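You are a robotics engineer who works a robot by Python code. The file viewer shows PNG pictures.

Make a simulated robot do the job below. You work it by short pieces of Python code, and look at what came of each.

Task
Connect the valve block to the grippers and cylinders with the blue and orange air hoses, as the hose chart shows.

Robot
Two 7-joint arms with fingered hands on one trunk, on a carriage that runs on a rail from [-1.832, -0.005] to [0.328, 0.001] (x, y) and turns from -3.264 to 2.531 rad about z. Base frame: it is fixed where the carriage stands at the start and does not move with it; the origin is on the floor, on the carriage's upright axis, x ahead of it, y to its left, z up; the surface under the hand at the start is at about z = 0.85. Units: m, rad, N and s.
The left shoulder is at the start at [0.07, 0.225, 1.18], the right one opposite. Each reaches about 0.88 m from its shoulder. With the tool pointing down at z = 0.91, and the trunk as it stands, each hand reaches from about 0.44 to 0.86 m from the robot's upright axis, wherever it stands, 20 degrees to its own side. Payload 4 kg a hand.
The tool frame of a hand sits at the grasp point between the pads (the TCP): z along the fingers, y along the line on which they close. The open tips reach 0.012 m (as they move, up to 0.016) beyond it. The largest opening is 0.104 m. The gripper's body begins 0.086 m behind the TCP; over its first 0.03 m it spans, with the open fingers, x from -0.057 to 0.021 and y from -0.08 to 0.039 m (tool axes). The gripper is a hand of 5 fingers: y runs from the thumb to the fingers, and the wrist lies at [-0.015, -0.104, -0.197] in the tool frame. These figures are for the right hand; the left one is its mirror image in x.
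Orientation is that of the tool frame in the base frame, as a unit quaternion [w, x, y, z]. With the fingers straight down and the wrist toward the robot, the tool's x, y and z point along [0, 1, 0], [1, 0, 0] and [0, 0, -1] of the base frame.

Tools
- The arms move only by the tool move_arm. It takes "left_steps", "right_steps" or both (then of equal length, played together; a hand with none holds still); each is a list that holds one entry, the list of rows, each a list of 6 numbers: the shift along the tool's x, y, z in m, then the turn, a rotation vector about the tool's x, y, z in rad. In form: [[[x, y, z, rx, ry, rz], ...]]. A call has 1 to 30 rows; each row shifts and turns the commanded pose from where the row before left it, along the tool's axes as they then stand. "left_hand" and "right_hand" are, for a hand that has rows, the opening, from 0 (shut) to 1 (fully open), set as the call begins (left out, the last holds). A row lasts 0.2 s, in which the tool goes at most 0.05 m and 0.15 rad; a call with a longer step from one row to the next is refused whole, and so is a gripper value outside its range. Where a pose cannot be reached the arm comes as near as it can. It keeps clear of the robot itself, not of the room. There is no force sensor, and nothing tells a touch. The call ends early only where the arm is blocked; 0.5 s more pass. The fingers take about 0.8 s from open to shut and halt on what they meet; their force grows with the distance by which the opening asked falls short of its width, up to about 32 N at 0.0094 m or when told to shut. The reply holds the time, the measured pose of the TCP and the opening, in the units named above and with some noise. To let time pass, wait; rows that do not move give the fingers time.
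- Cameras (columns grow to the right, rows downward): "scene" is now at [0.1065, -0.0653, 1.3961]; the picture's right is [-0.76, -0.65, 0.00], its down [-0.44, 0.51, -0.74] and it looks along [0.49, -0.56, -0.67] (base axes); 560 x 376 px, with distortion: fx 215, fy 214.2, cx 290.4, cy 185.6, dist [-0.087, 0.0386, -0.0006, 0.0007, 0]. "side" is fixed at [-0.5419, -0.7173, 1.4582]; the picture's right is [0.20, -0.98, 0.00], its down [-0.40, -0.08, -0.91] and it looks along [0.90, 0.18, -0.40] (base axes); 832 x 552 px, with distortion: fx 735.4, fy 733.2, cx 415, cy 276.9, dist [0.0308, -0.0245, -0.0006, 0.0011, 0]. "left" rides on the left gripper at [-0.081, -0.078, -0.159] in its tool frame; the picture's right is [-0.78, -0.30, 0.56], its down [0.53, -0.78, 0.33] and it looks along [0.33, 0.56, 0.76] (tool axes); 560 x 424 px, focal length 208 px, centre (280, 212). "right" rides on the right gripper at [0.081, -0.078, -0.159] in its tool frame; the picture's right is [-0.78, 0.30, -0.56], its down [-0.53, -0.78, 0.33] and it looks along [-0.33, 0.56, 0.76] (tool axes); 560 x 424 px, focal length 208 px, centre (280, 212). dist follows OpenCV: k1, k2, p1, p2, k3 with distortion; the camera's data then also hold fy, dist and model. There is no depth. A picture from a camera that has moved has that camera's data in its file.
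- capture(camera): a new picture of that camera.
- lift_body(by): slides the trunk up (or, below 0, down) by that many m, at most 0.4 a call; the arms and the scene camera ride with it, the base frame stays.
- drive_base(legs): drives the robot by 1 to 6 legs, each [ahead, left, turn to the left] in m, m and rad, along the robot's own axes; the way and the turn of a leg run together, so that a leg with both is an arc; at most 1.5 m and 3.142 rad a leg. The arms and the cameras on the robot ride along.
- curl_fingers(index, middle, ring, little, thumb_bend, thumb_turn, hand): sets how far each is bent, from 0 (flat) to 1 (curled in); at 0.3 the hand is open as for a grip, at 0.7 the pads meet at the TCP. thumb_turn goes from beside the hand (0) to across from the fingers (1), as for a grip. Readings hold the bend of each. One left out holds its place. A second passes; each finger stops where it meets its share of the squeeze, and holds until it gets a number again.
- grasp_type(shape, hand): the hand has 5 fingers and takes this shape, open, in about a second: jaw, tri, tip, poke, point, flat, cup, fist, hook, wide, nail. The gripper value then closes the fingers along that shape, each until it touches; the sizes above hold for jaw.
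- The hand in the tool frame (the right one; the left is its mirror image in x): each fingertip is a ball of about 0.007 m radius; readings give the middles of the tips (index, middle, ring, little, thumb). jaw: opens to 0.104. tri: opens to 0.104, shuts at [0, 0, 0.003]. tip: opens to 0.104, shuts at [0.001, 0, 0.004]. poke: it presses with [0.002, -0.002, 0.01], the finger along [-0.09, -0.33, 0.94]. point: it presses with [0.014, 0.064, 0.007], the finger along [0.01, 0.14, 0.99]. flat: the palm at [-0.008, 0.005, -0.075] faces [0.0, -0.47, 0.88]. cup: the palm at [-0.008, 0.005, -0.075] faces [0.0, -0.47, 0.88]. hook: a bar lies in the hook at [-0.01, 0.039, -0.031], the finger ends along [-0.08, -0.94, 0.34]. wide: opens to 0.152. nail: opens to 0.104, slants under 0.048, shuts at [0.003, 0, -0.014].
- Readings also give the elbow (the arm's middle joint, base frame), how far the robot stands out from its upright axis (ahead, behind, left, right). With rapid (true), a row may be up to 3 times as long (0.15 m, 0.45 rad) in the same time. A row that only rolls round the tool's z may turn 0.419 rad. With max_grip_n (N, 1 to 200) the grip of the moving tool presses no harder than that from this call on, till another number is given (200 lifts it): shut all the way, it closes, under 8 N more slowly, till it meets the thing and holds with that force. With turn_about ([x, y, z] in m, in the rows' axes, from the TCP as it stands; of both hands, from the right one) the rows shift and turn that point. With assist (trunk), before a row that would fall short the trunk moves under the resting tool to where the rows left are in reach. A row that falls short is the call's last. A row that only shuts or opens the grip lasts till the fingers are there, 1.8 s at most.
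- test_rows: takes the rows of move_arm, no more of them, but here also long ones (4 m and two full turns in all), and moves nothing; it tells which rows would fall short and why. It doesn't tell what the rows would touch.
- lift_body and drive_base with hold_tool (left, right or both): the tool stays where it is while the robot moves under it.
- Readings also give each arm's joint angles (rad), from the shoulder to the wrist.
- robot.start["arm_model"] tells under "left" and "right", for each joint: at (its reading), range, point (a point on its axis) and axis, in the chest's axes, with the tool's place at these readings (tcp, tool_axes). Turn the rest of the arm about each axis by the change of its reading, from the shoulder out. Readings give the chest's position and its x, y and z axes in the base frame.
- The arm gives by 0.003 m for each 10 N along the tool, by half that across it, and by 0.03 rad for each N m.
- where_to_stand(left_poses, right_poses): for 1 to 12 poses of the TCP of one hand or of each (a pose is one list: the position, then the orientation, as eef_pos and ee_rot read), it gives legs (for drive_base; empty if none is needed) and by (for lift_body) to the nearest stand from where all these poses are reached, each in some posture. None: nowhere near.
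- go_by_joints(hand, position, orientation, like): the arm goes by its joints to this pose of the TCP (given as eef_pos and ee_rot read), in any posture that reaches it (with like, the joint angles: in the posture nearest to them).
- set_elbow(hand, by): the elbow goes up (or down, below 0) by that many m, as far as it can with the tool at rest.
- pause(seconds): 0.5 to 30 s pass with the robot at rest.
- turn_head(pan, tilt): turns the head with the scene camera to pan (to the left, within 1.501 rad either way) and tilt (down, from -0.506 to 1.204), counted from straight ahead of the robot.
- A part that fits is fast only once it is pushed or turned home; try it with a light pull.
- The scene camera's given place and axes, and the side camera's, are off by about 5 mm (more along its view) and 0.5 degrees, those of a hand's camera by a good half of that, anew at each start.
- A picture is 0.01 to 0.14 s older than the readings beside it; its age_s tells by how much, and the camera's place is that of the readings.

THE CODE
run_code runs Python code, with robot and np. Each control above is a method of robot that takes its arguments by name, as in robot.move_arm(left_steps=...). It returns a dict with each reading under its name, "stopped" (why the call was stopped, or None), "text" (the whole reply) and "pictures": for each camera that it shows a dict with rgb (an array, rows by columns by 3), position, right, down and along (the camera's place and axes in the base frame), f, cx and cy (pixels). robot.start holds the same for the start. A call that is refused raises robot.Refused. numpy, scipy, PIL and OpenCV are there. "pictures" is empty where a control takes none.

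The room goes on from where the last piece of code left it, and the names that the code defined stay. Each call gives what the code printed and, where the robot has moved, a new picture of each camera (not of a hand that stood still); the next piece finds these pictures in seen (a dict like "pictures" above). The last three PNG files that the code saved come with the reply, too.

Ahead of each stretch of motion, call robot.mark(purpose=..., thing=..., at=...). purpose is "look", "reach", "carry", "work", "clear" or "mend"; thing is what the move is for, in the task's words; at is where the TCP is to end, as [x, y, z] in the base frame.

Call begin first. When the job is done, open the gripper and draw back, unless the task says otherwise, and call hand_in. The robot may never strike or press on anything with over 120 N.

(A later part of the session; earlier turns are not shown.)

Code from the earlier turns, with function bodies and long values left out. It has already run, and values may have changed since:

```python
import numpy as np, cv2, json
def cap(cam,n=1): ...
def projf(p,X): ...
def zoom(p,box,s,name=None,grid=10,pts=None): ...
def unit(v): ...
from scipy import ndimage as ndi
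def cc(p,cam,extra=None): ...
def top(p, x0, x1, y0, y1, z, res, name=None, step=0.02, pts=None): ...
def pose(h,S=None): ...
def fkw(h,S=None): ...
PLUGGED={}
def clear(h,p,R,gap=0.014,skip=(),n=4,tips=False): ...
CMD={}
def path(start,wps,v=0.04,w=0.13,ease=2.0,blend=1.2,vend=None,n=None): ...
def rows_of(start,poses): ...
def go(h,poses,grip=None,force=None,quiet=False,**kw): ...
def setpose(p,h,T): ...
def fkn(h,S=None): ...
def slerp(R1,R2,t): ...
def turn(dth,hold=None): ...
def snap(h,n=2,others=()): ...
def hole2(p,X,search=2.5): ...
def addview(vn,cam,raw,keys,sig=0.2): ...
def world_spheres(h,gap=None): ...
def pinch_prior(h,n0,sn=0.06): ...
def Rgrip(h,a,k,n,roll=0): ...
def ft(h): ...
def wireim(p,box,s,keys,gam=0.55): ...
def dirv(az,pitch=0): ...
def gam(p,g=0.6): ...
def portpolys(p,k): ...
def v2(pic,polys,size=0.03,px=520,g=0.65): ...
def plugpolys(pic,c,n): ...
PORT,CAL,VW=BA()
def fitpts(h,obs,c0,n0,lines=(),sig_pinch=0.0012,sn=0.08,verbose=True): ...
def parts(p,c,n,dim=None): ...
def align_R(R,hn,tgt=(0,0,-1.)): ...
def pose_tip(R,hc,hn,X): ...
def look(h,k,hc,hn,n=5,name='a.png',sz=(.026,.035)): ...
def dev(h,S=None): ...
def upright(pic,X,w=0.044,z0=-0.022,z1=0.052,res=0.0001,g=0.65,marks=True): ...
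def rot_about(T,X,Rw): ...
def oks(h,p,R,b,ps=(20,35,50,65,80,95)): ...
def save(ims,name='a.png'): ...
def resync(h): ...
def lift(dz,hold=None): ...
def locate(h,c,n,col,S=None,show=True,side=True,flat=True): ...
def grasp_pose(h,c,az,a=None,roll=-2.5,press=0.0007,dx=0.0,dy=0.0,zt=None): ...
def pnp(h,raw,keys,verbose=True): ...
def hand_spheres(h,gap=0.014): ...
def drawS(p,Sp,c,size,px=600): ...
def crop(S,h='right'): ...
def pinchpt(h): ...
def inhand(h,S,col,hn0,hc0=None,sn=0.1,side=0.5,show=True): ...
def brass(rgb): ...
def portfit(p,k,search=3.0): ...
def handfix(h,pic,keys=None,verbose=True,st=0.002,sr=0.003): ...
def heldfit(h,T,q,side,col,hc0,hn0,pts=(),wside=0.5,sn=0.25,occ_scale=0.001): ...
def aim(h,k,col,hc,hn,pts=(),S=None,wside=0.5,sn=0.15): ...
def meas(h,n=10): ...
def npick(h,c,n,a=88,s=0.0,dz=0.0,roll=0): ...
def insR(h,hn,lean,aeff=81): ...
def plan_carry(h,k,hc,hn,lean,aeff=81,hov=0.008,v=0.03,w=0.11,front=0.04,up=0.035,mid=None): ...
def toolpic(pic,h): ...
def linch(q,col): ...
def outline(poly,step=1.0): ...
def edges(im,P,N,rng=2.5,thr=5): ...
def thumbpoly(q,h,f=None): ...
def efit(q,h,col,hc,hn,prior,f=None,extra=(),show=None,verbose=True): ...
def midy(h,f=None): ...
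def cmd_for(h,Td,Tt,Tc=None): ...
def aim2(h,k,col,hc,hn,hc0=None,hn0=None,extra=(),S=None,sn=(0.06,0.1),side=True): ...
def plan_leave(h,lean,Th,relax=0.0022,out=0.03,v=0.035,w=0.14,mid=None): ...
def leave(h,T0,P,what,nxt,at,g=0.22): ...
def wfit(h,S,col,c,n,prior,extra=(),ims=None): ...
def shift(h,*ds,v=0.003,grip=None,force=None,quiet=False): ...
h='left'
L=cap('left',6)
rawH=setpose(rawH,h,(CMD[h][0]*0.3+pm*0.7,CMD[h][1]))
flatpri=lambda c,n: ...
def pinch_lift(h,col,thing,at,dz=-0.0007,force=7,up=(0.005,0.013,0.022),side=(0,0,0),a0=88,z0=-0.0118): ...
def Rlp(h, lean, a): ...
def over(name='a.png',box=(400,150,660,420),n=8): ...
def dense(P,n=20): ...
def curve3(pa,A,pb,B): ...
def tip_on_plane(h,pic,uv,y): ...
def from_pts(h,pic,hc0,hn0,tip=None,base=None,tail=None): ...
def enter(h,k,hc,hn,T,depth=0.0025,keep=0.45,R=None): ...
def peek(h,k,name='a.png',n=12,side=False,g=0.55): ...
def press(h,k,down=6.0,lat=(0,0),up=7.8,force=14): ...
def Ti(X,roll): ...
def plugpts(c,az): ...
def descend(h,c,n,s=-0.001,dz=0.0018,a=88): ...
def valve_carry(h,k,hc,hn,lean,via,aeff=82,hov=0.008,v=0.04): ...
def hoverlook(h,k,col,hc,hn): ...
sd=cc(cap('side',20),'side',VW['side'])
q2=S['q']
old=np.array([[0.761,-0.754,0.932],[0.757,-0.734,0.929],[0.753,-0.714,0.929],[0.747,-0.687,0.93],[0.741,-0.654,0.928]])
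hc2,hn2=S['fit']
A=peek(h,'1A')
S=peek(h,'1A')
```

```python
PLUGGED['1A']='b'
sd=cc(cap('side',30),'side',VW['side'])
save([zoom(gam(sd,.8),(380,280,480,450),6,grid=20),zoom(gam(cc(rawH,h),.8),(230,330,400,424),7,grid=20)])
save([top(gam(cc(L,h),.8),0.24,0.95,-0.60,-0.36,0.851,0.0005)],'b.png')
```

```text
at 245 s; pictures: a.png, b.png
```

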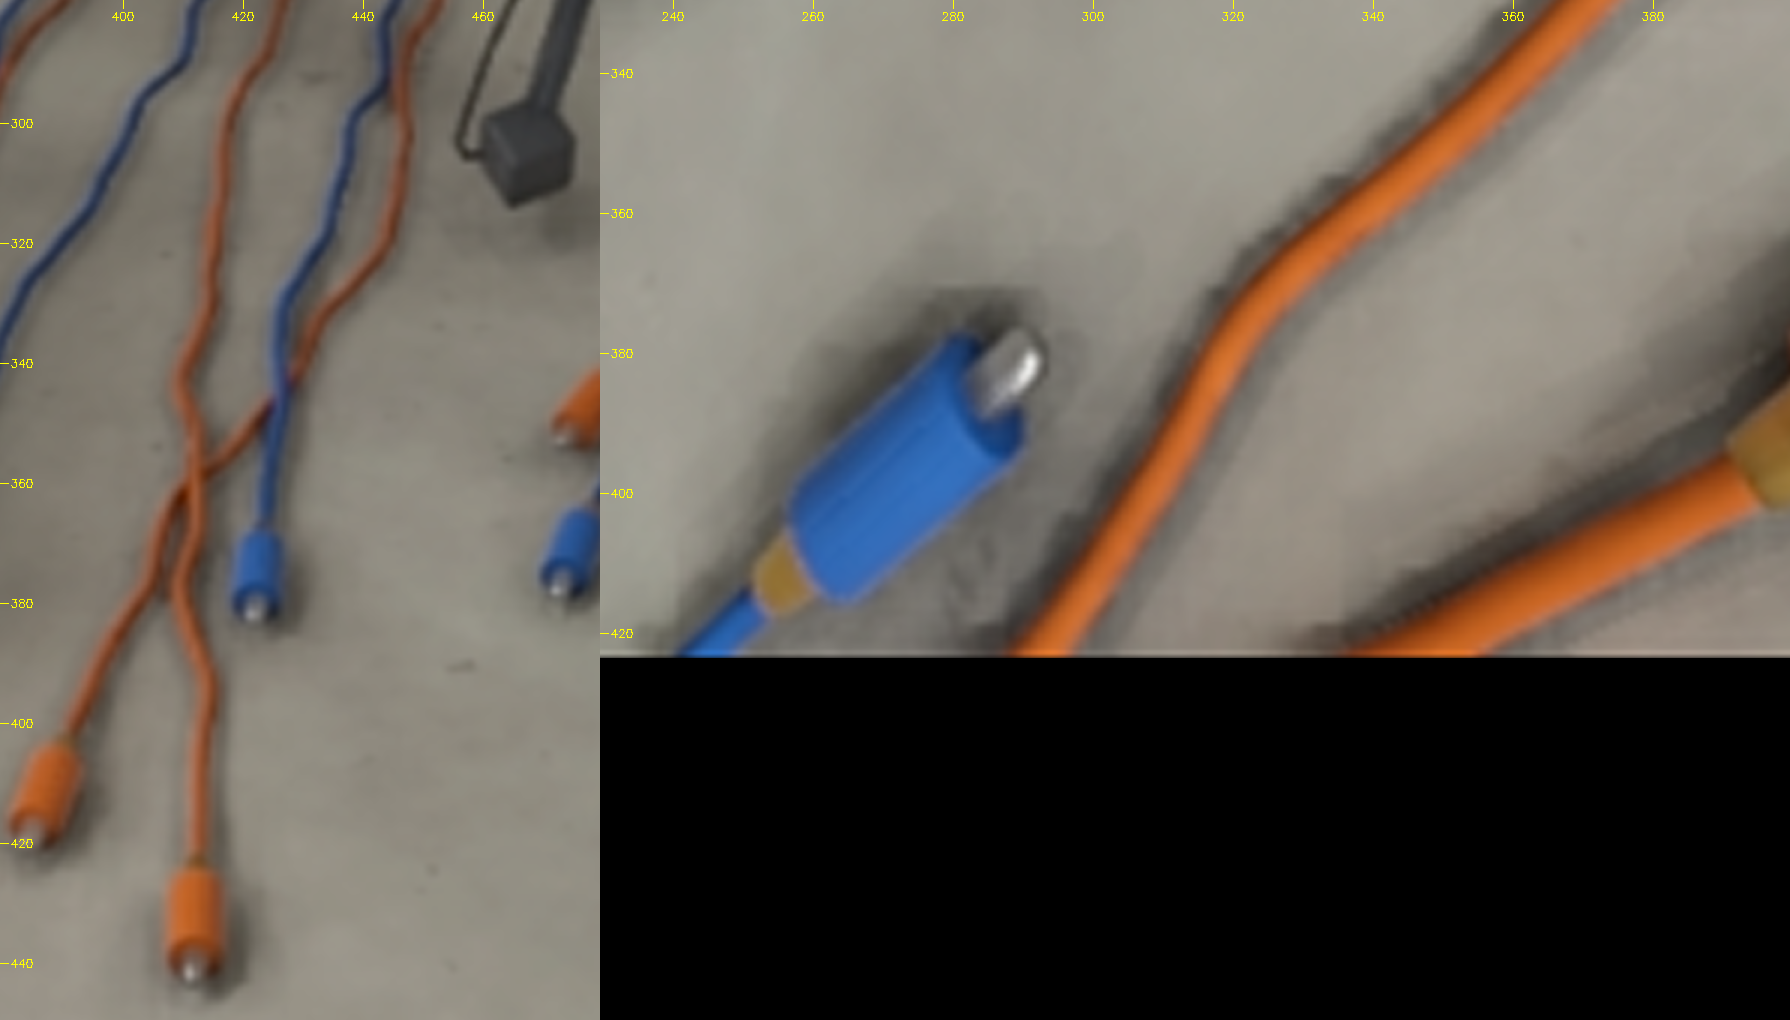

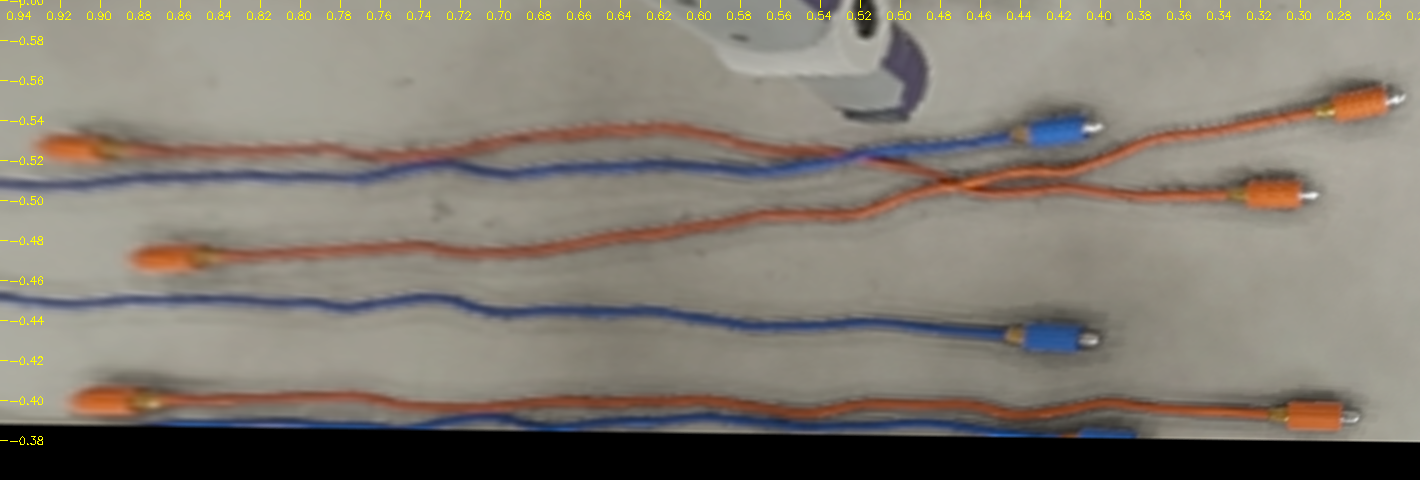

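```python
def to_pick(h,lean,k,c,n,what,nxt,relax=0.002,mid=None,dz=0.03,g=0.22):
    Th=npick(h,c,n,88,dz=dz); p,R=CMD[h]; p0=p-[0,0,relax]; u=dirv(lean)
    A=(p0+0.026*u+[0,0,0.004],R,0.02); B=(p0+0.06*u+[0,0,0.04],slerp(R,Th[1],0.08))
    m=Th[0]+0.35*(B[0]-Th[0]); m[2]=max(Th[0][2]+0.075,0.96); M=(m if mid is None else np.array(mid),slerp(R,Th[1],0.7))
    P=path((p0,R),[A,B,M,(Th[0]+[0,0,0.022],Th[1]),(Th[0],Th[1],0.02)],v=0.04,w=0.14)
    w=sorted([(clear(h,a,b,0.022,(k,),1)[0],i) for i,(a,b) in enumerate(P)])[:2]; t=robot.test_rows(**{h+'_steps':[rows_of(CMD[h],P[:30])]})['text']; print(len(P),w,t[:120])
    if w[0][0][0]<0.002 or not t.startswith('every'): print('not run'); return False
    leave(h,(p0,R),P,what,nxt,np.array(c)-[0,0,0.012],g); return True
def look_pick(h,col,c,n,pri=None):
    S=snap(h,6); ims=[]
    c1,n1=wfit(h,S,col,c,n,pri or flatpri,ims=ims); c1,n1=wfit(h,S,col,c1,n1,pri or flatpri,ims=ims)
    save(ims[1:]+[top(gam(S[h],.8),c1[0]-0.075,c1[0]+0.075,c1[1]-0.065,c1[1]+0.065,0.852,0.00025)]); return c1,n1,S
c=np.array([0.269,-0.549,0.8543]); n=dirv(188)
if to_pick(h,158,'1A',c,n,'blue hose plug in valve port 1A','near plug of an orange hose for valve port 2B'):
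    c1,n1,S=look_pick(h,'o',c,n); sd,sc=over('b.png')
```

```text
18 [((0.0102, '3A', 'index'), 0), ((0.0154, '3A', 'index'), 1)] every row is in reach
left fingertips at the last pose, as now bent (base frame): [[0.268, -0.558, 0.884], [0.281, -0.54
t=251.3 left at [ 0.269  -0.5485  0.8688] meas-cmd [-2.3499  0.6747 -1.2109] [ 0.28 -0.26  0.26] fk-cmd [-1.9 -0.7 -1.6] gap 0.0237 q [0.995, -0.03, -1.272, 1.511, 0.335, -1.625, 1.307] elbow [0.5711, -0.3296, 1.0016] chest z 1.1831
plug [ 0.2715 -0.551   0.8543] az -169.8 pitch 0.0
plug [ 0.2715 -0.551   0.8543] az -169.7 pitch 0.0
at 251 s; pictures: scene, left, side, a.png, b.png
```

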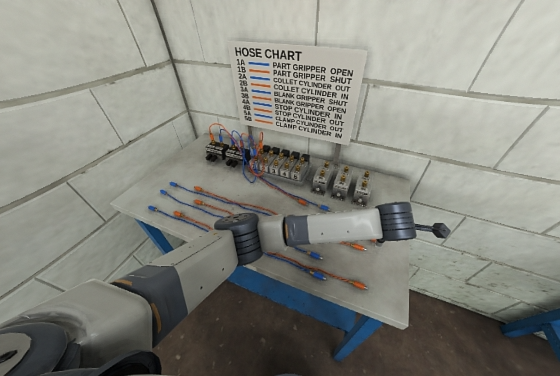

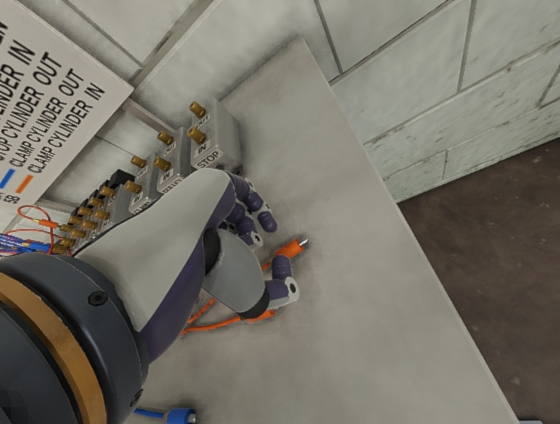

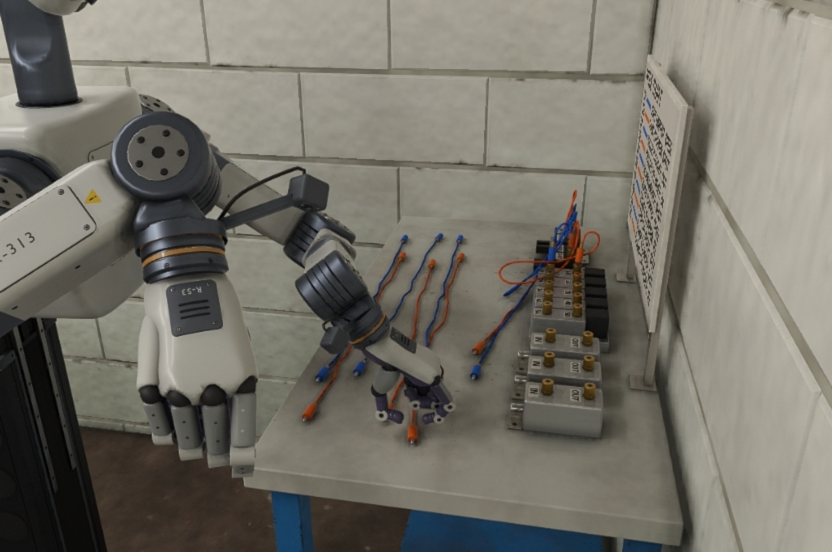

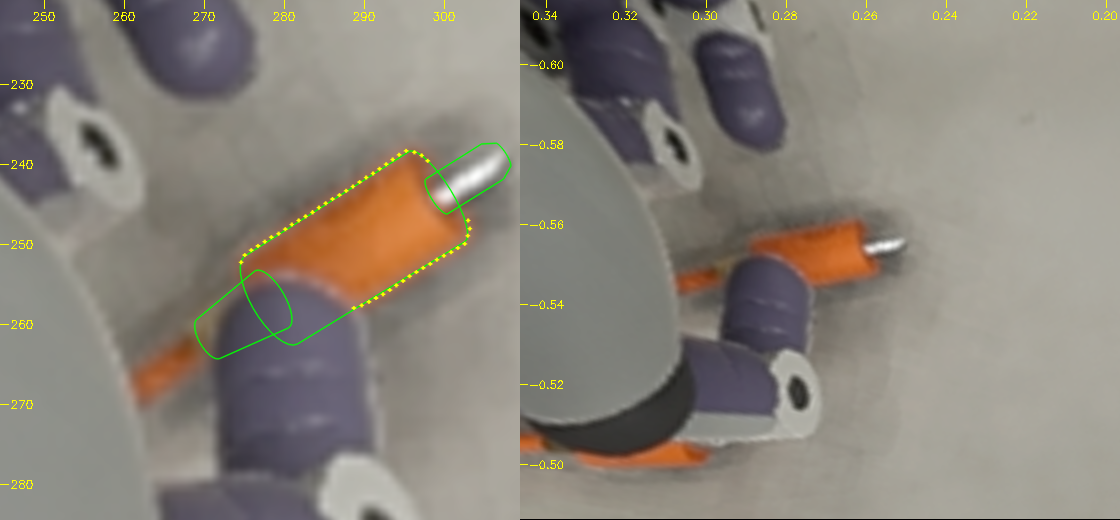

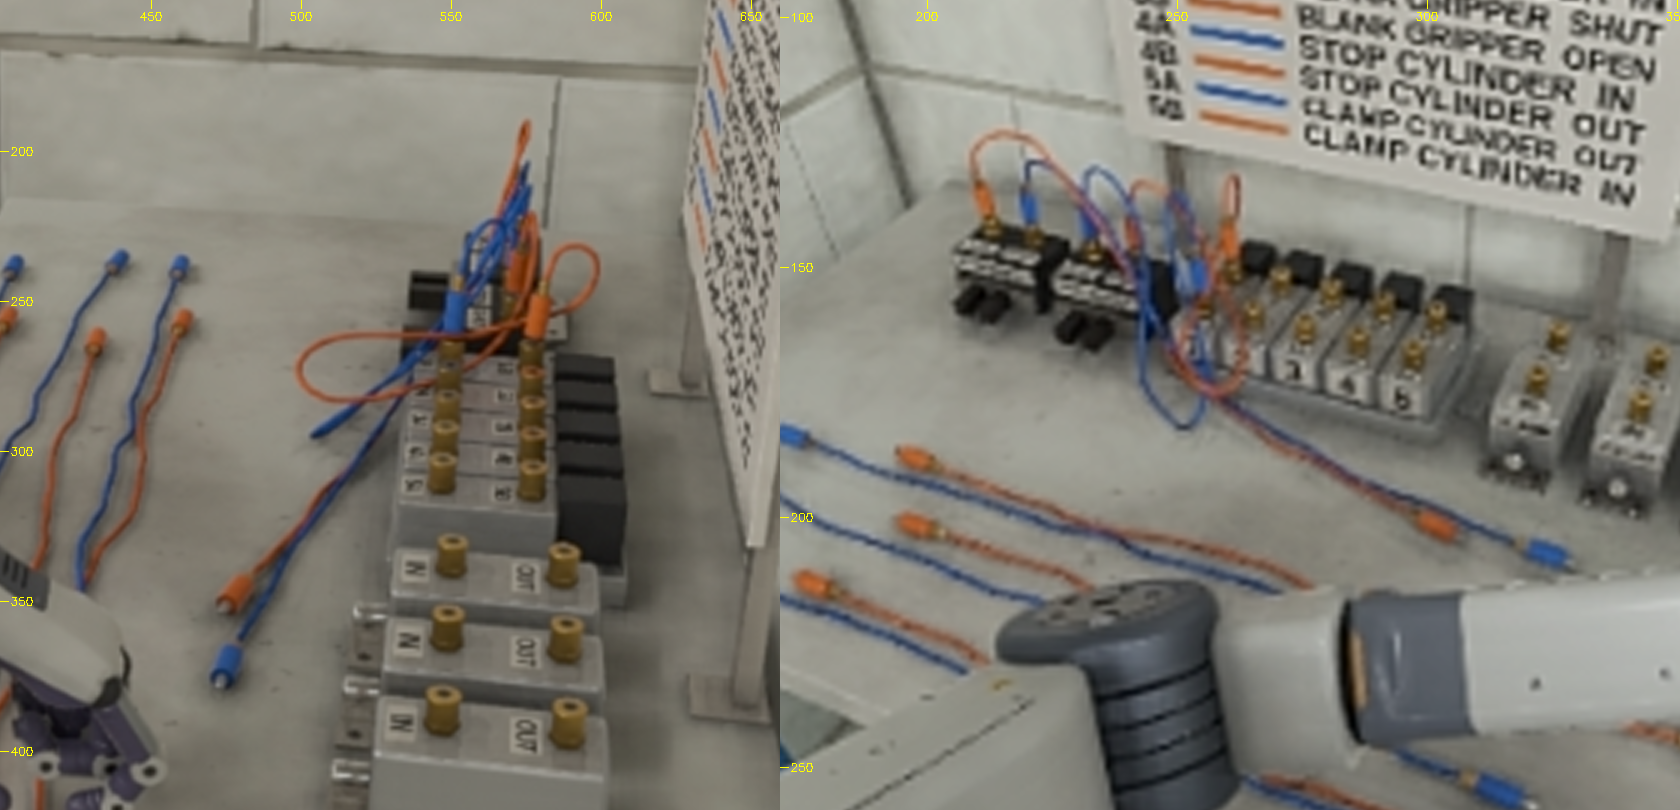

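```python
def zoff(h): return (pose(h)[0][2]+fkw(h)[0][2])/2-CMD[h][0][2]
def descend(h,c,n,s=-0.001,a=88,zc=0.8418,zo=None):
    zo=zoff(h) if zo is None else zo; G=npick(h,c,n,a,s=s,dz=0.002); G=(np.r_[G[0][:2],zc-0.7*zo],G[1])
    go(h,path(CMD[h],[(G[0]+[0,0,0.013],G[1]),(G[0],G[1],0.007)],v=0.014,ease=1))
sd=cc(cap('side',30),'side',VW['side']); save([upright(sd,PORT[k],w=0.04,z0=-0.02,z1=0.05) for k in('1A','1B')],'c.png')
descend(h,c1,n1)
hc0,hn0,HC,HN=pinch_lift(h,'o','orange hose to valve port 2B',PORT['2B']+[0.01,-0.01,0.03],dz=0,z0=-0.0126)
```

```text
t=252.6 left at [ 0.2729 -0.5502  0.8432] meas-cmd [-1.915   0.6931  0.4091] [-0.04 -0.16 -0.16] fk-cmd [-0.7 -0.5 -0.9] gap 0.0237 q [0.955, -0.026, -1.292, 1.477, 0.29, -1.59, 1.339] elbow [0.5684, -0.3198, 0.9942] chest z 1.1832
t=254.2 left at [ 0.273  -0.55    0.8432] meas-cmd [-1.815   0.8931  0.4091] [ 0.08 -0.15 -0.16] fk-cmd [-0.6 -0.  -0.9] gap 0.009 q [0.955, -0.026, -1.292, 1.478, 0.291, -1.592, 1.337] elbow [0.5684, -0.3198, 0.9942] chest z 1.1832
 tips idx [ -3.8  11.1 -13.7] mid [  7.9  -3.7 -53.2] thumb [ -1.7 -12.5 -16.5] bend [0.74, 0.97, 0.99, 0.99, 0.5, 1.0]
 in hand mm [ -5.3  -0.  -12.7] n [-0.999 -0.011  0.032] a 88.2 tip [-27.8  -0.3 -12. ] fat [ 0.1  -0.03] pts 51 8 rms 0.13
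t=255.2 left at [ 0.2739 -0.5492  0.8644] meas-cmd [-0.915   1.6931 -0.3909] [ 0.08 -0.15 -0.16] fk-cmd [-1.9  2.6 -0.7] gap 0.0089 q [0.984, -0.03, -1.278, 1.504, 0.318, -1.632, 1.335] elbow [0.5697, -0.3259, 1.0048] chest z 1.1856
 tips idx [ -3.5  10.  -14.2] mid [  7.6  -2.7 -59.5] thumb [ -2.7 -12.4 -14.7] bend [0.75, 1.0, 1.0, 1.0, 0.5, 1.0]
 in hand mm [ -5.6  -0.1 -12.5] n [-1.    -0.019  0.006] a 89.7 tip [-28.1  -0.5 -12.4] fat [-0.07 -0.15] pts 48 7 rms 0.19
at 255 s; pictures: scene, left, side, c.png, a.png
```

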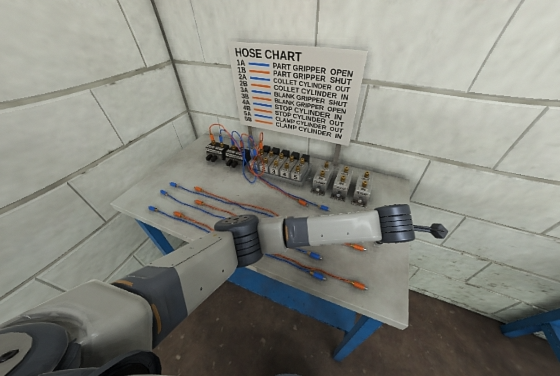

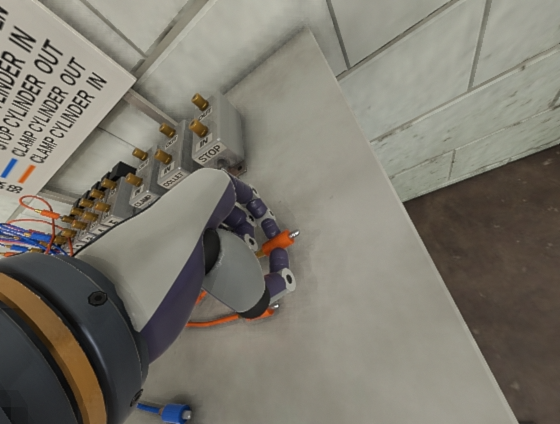

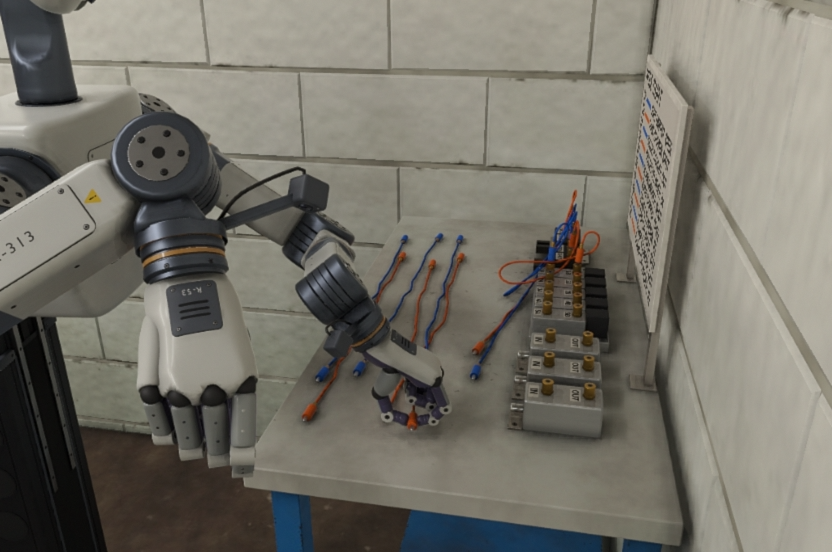

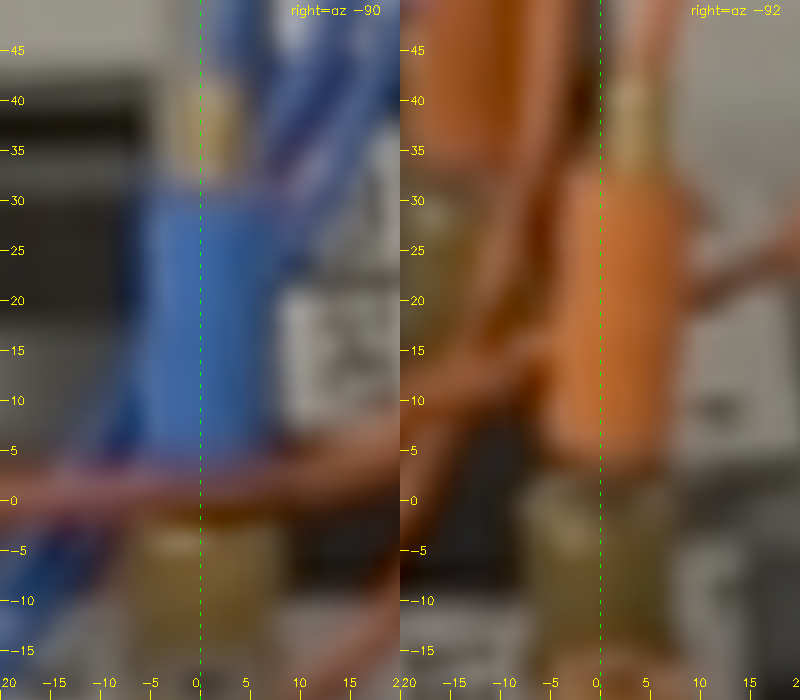

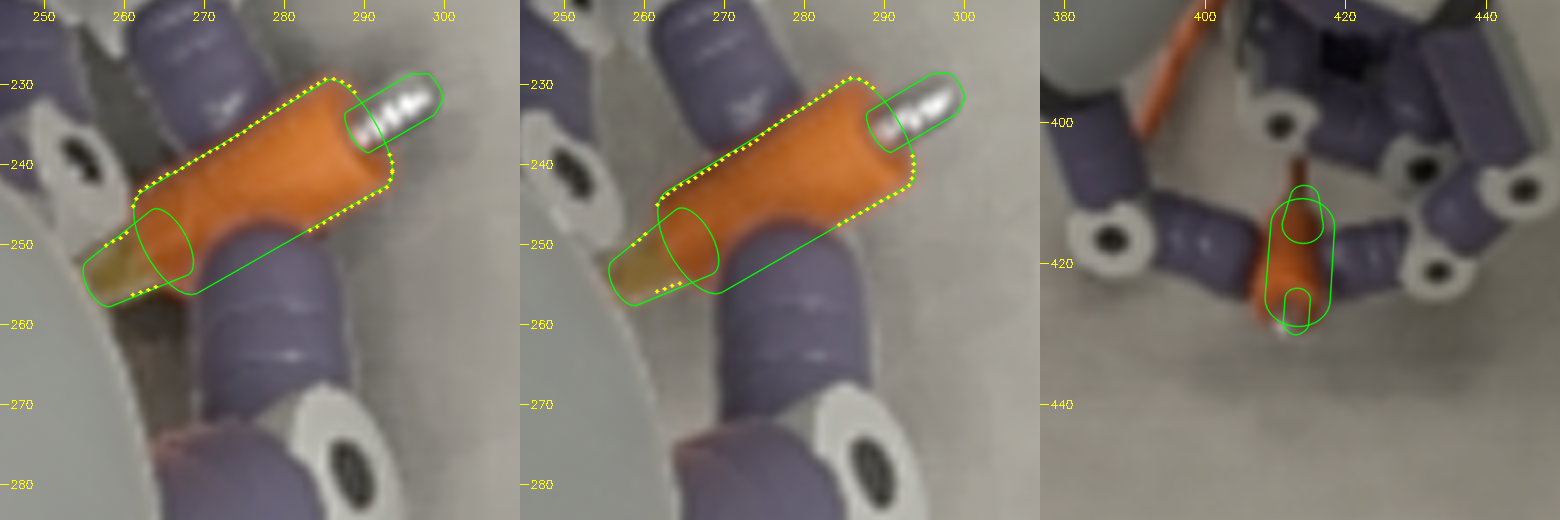

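```python
HC=HC+np.array([-0.0002,-0.0003,-0.0003])
P=valve_carry(h,'2B',HC,HN,144,[(np.array([0.33,-0.545,0.93]),Rlp(h,188,8)),(np.array([0.55,-0.55,1.0]),Rlp(h,180,35)),(np.array([0.73,-0.61,1.045]),Rlp(h,160,65)),(np.array([0.70,-0.71,1.03]),Rlp(h,148,78))],aeff=81)
go(h,P,grip=0,force=8); ft(h)
S=hoverlook(h,'2B','o',HC,HN); sd,sc=over('b.png')
```

```text
seat [(0.0106, '3B', 'index'), (0.0123, 'table', 'cam'), (0.0126, '1A', 'thumb'), (0.015, '2A', 'thumb')]
25 rows; clearance [((0.0185, '1B', 'thumb'), 24), ((0.0192, '1A', 'thumb'), 23), ((0.021, '1A', 'thumb'), 22)]
every row is in reach
left fingertips at the last pose, as now bent (base frame): [[0.708, -0.774, 0.952], [0.682, -0.738, 0.97], [0.68, -0.734, 0.988], [0.678, -0.732, 1.001], [0.721, -0.754, 0.953]]
t=260.5 left at [ 0.726  -0.7733  0.9536] meas-cmd [-1.2852  1.2449  0.2784] [ 0.2  -0.29 -0.06] fk-cmd [-2.7  1.2  1.2] gap 0.0074 q [1.349, 0.555, -1.778, 1.168, -0.25, -0.815, 0.508] elbow [0.7579, -0.3095, 1.1147] chest z 1.1852
 tips idx [ -3.5  10.  -14.2] mid [  7.6  -2.7 -59.5] thumb [ -2.7 -12.4 -14.7] bend [0.75, 1.0, 1.0, 1.0, 0.5, 1.0]
handfix [-1.6  1.6 -0.6] [-0.03 -0.16  0.06] [('2A', [0.2, 0.2]), ('3A', [-0.4, 0.0]), ('4A', [0.4, -0.6]), ('2B', [-0.2, 0.3]), ('3B', [-0.3, 0.0]), ('5B', [0.3, -0.1])]
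 in hand mm [ -5.8  -0.2 -11.9] n [-0.995 -0.06  -0.077] a 94.4 tip [-28.2  -1.6 -13.7] fat [-0.33 -0.81] pts 39 6 rms 0.34
 fit tip px [299.3 230.7]
at 261 s; pictures: scene, left, side, a.png, b.png
```

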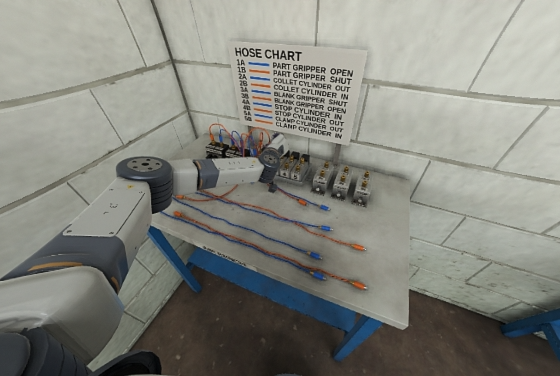

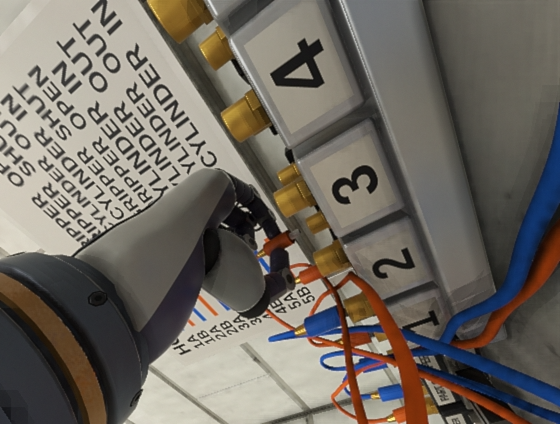

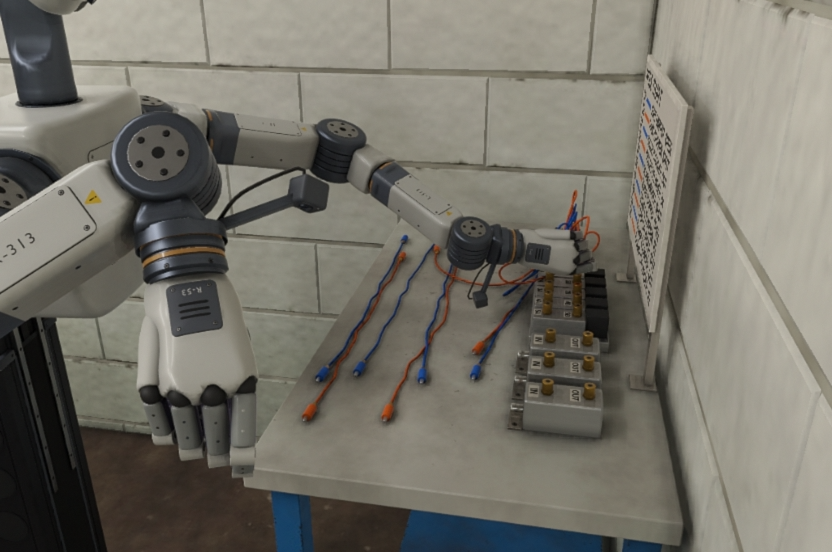

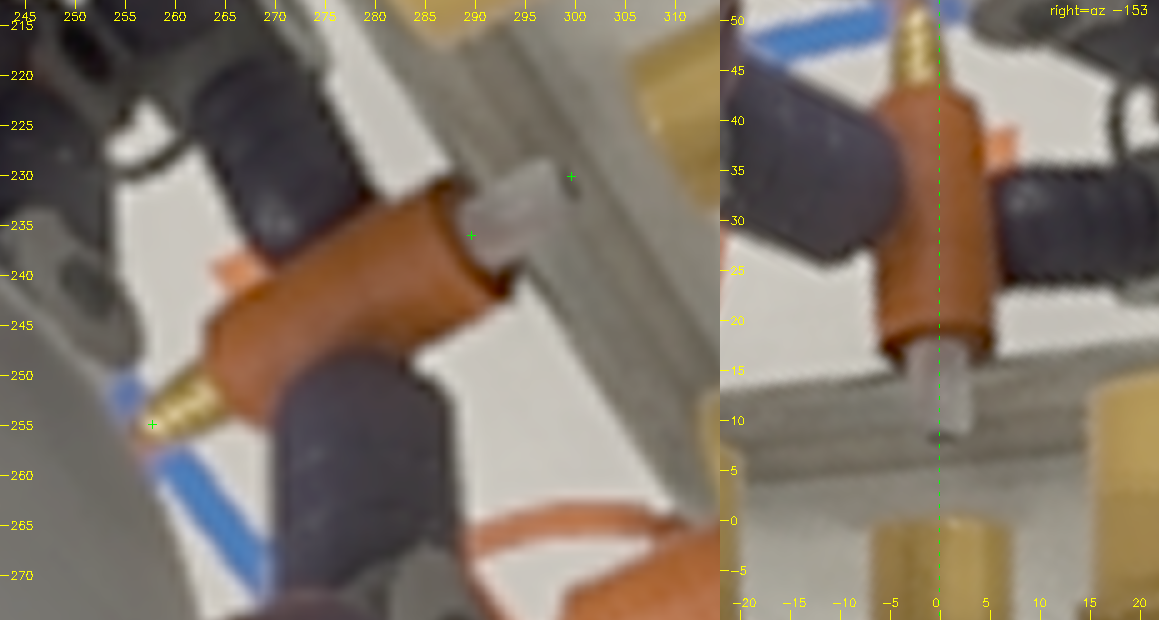

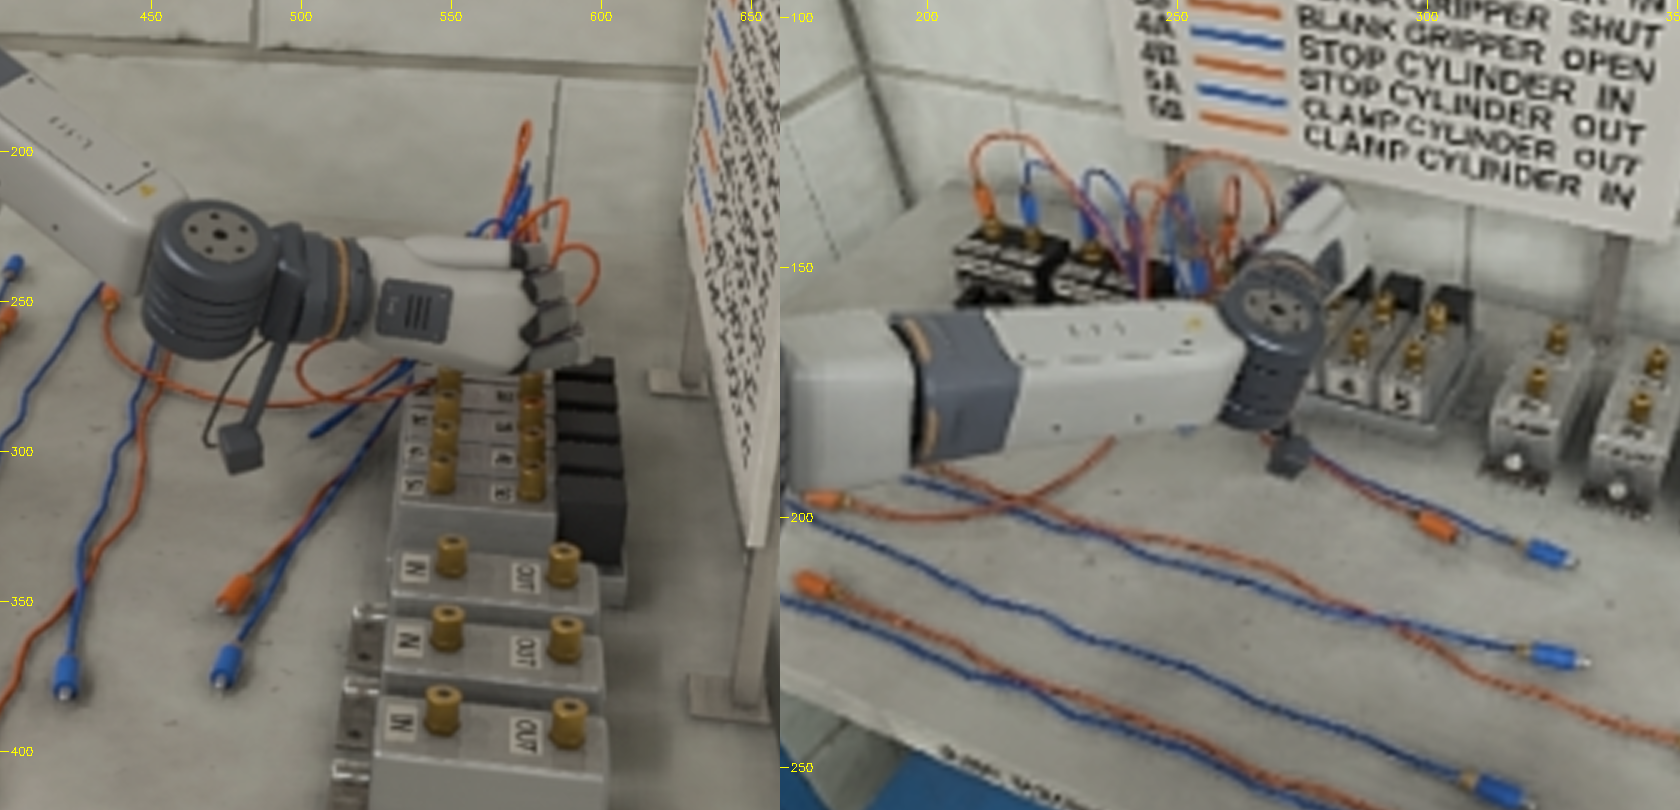

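```python
hc2,hn2=from_pts(h,S[h],HC,HN,(299.6,231.0),(290.0,236.3),(256.4,255.4))
hc2,hn2=(hc2+S['fit'][0])/2,unit(hn2+S['fit'][1])
robot.mark(purpose='work',thing='orange hose plug into valve port 2B',at=[0.725,-0.773,0.936])
enter(h,'2B',hc2,hn2,S['T'],keep=0.4); S=peek(h,'2B')
```

```text
in hand [ -5.4  -0.4 -12.4] [-0.999 -0.019  0.044] a 87.5 len err mm 0.8
 tip-port [-1.2  1.9  7.6] tilt 9.9 az 137.0
t=262.0 left at [ 0.7259 -0.7749  0.944 ] meas-cmd [-0.7353 -0.2716  1.5396] [ 0.18 -0.38 -0.03] fk-cmd [-1.3  1.2  1.8] gap 0.0074 q [1.328, 0.545, -1.773, 1.145, -0.272, -0.81, 0.525] elbow [0.756, -0.3072, 1.1123] chest z 1.1853
 handfix [-1.2  0.7  0.7]
at 262 s; pictures: scene, left, side, a.png
```

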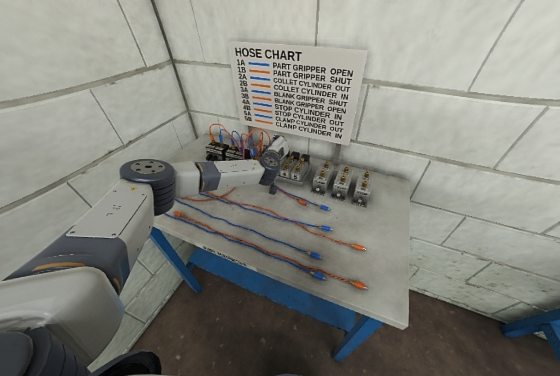

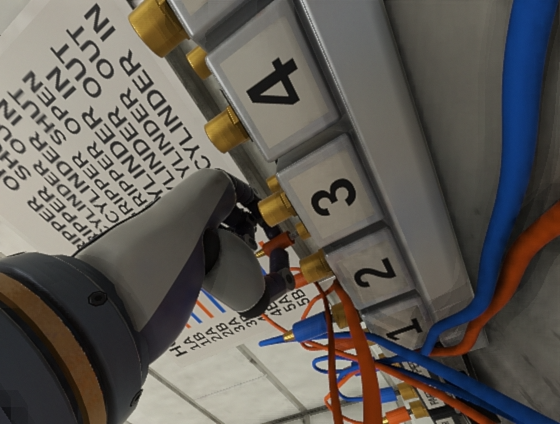

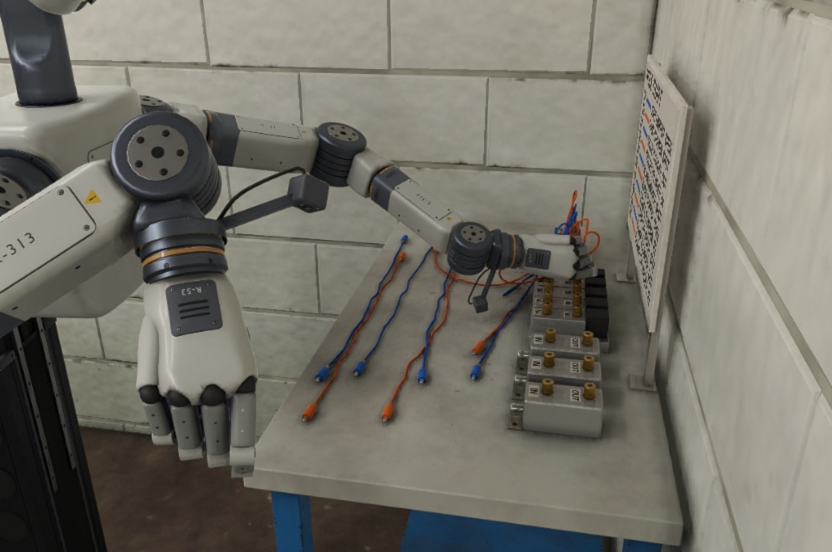

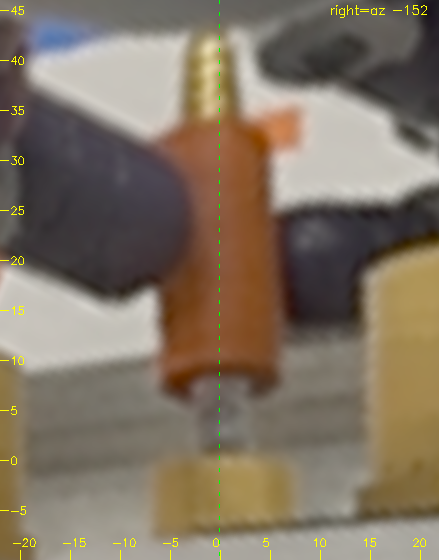

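```python
def peek(h,k,name='a.png',n=12,side=False,g=0.55):
    S=snap(h,n); pm=(pose(h)[0]+fkw(h)[0])/2
    T2,q2=handfix(h,setpose(S[h],h,(pm,CMD[h][1])),verbose=False); S['d']=(T2[0]-CMD[h][0])*1e3; print(' handfix',S['d'].round(1))
    ims=[upright(q2,PORT[k],w=0.044,z0=-0.010,z1=0.046,g=g)]
    if side: ims.append(upright(cc(cap('side',10),'side',VW['side']),PORT[k],w=0.044,z0=-0.010,z1=0.046))
    S['T']=T2; S['q']=q2; S['ims']=ims; save(ims,name); return S
S=press(h,'2B',down=6.3,lat=(-0.7,0.4),up=7.9)
```

```text
t=263.1 left at [ 0.7241 -0.7738  0.939 ] meas-cmd [-1.8353  0.4284  2.8396] [ 0.   -0.15  0.07] fk-cmd [-0.8  0.7  5.4] gap 0.0071 q [1.318, 0.538, -1.77, 1.134, -0.288, -0.812, 0.538] elbow [0.7579, -0.3067, 1.1071] chest z 1.1855
 handfix [-1.7  0.4  3.5]
t=264.0 left at [ 0.7245 -0.7738  0.9419] meas-cmd [-1.4353  0.4284 -2.1604] [ 0.18 -0.12  0.03] fk-cmd [ 0.5  2.5 -3.3] gap 0.007 q [1.333, 0.543, -1.791, 1.148, -0.272, -0.819, 0.541] elbow [0.7594, -0.3073, 1.1086] chest z 1.1845
 tips idx [ -4.1   8.7 -14.1] mid [  7.6  -2.7 -59.5] thumb [ -3.7 -11.9 -14.7] bend [0.75, 1.0, 1.0, 1.0, 0.5, 1.0]
 handfix [-1.1  1.5 -2.9]
at 264 s; pictures: scene, side, a.png
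```

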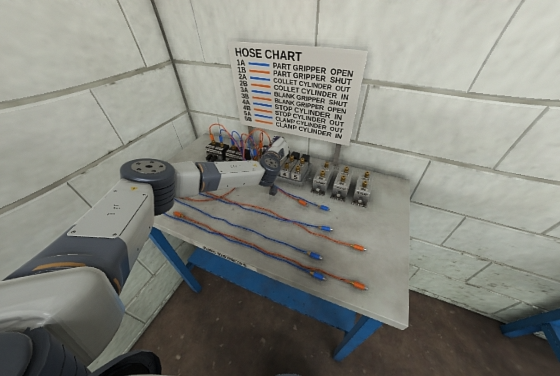

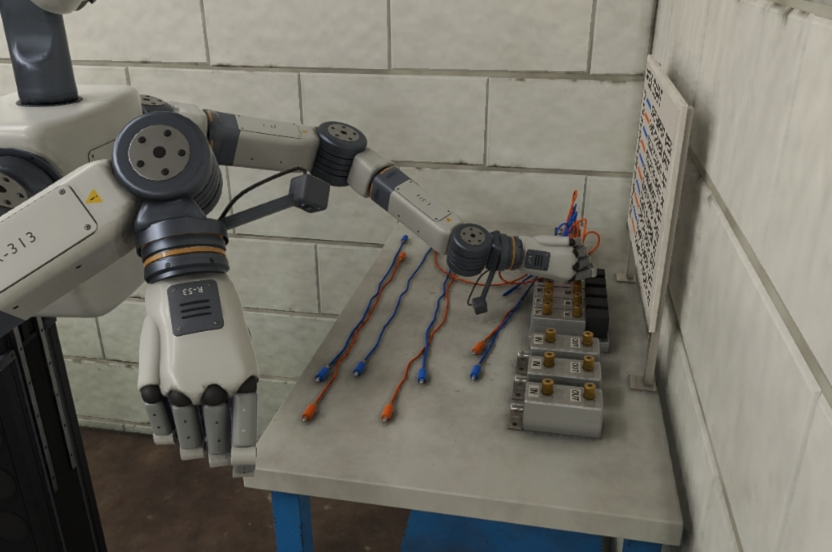

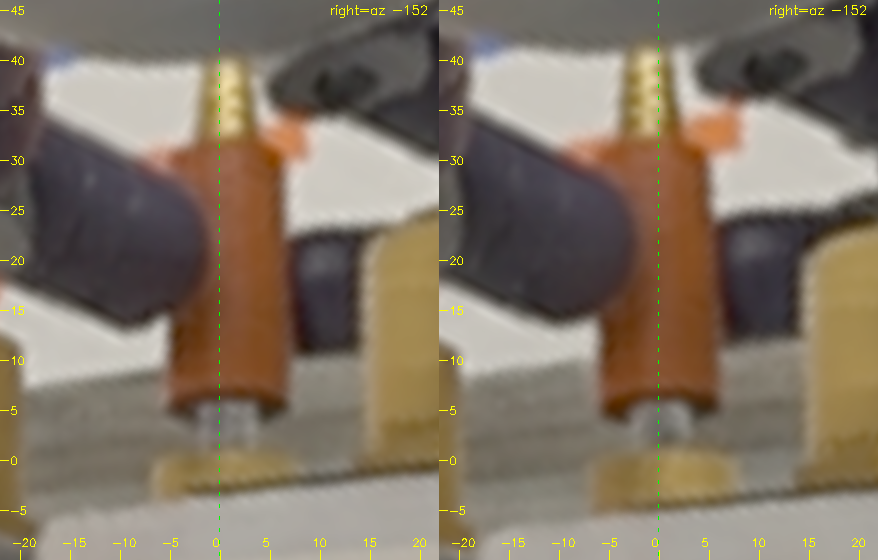

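```python
PLUGGED['2B']='o'
c=np.array([0.42,-0.537,0.8543]); n=dirv(186)
if to_pick(h,144,'2B',c,n,'orange hose plug in valve port 2B','near plug of a blue hose for valve port 2A',relax=0.0024):
    c1,n1,S=look_pick(h,'b',c,n); sd,sc=over('b.png')
```

```text
17 [((0.0139, '3B', 'index'), 0), ((0.0189, '3B', 'index'), 1)] every row is in reach
left fingertips at the last pose, as now bent (base frame): [[0.418, -0.546, 0.884], [0.431, -0.53
t=269.8 left at [ 0.4194 -0.5361  0.8692] meas-cmd [-2.9424  1.1566 -0.8109] [ 0.1  -0.04 -0.16] fk-cmd [-1.6  3.  -0.9] gap 0.0229 q [1.023, 0.429, -1.293, 1.855, 0.494, -1.504, 1.269] elbow [0.7191, -0.2942, 1.0232] chest z 1.1849
plug [ 0.421  -0.5373  0.8543] az -173.6 pitch -0.0
plug [ 0.421  -0.5373  0.8543] az -173.6 pitch -0.0
at 270 s; pictures: scene, left, side, a.png, b.png
```

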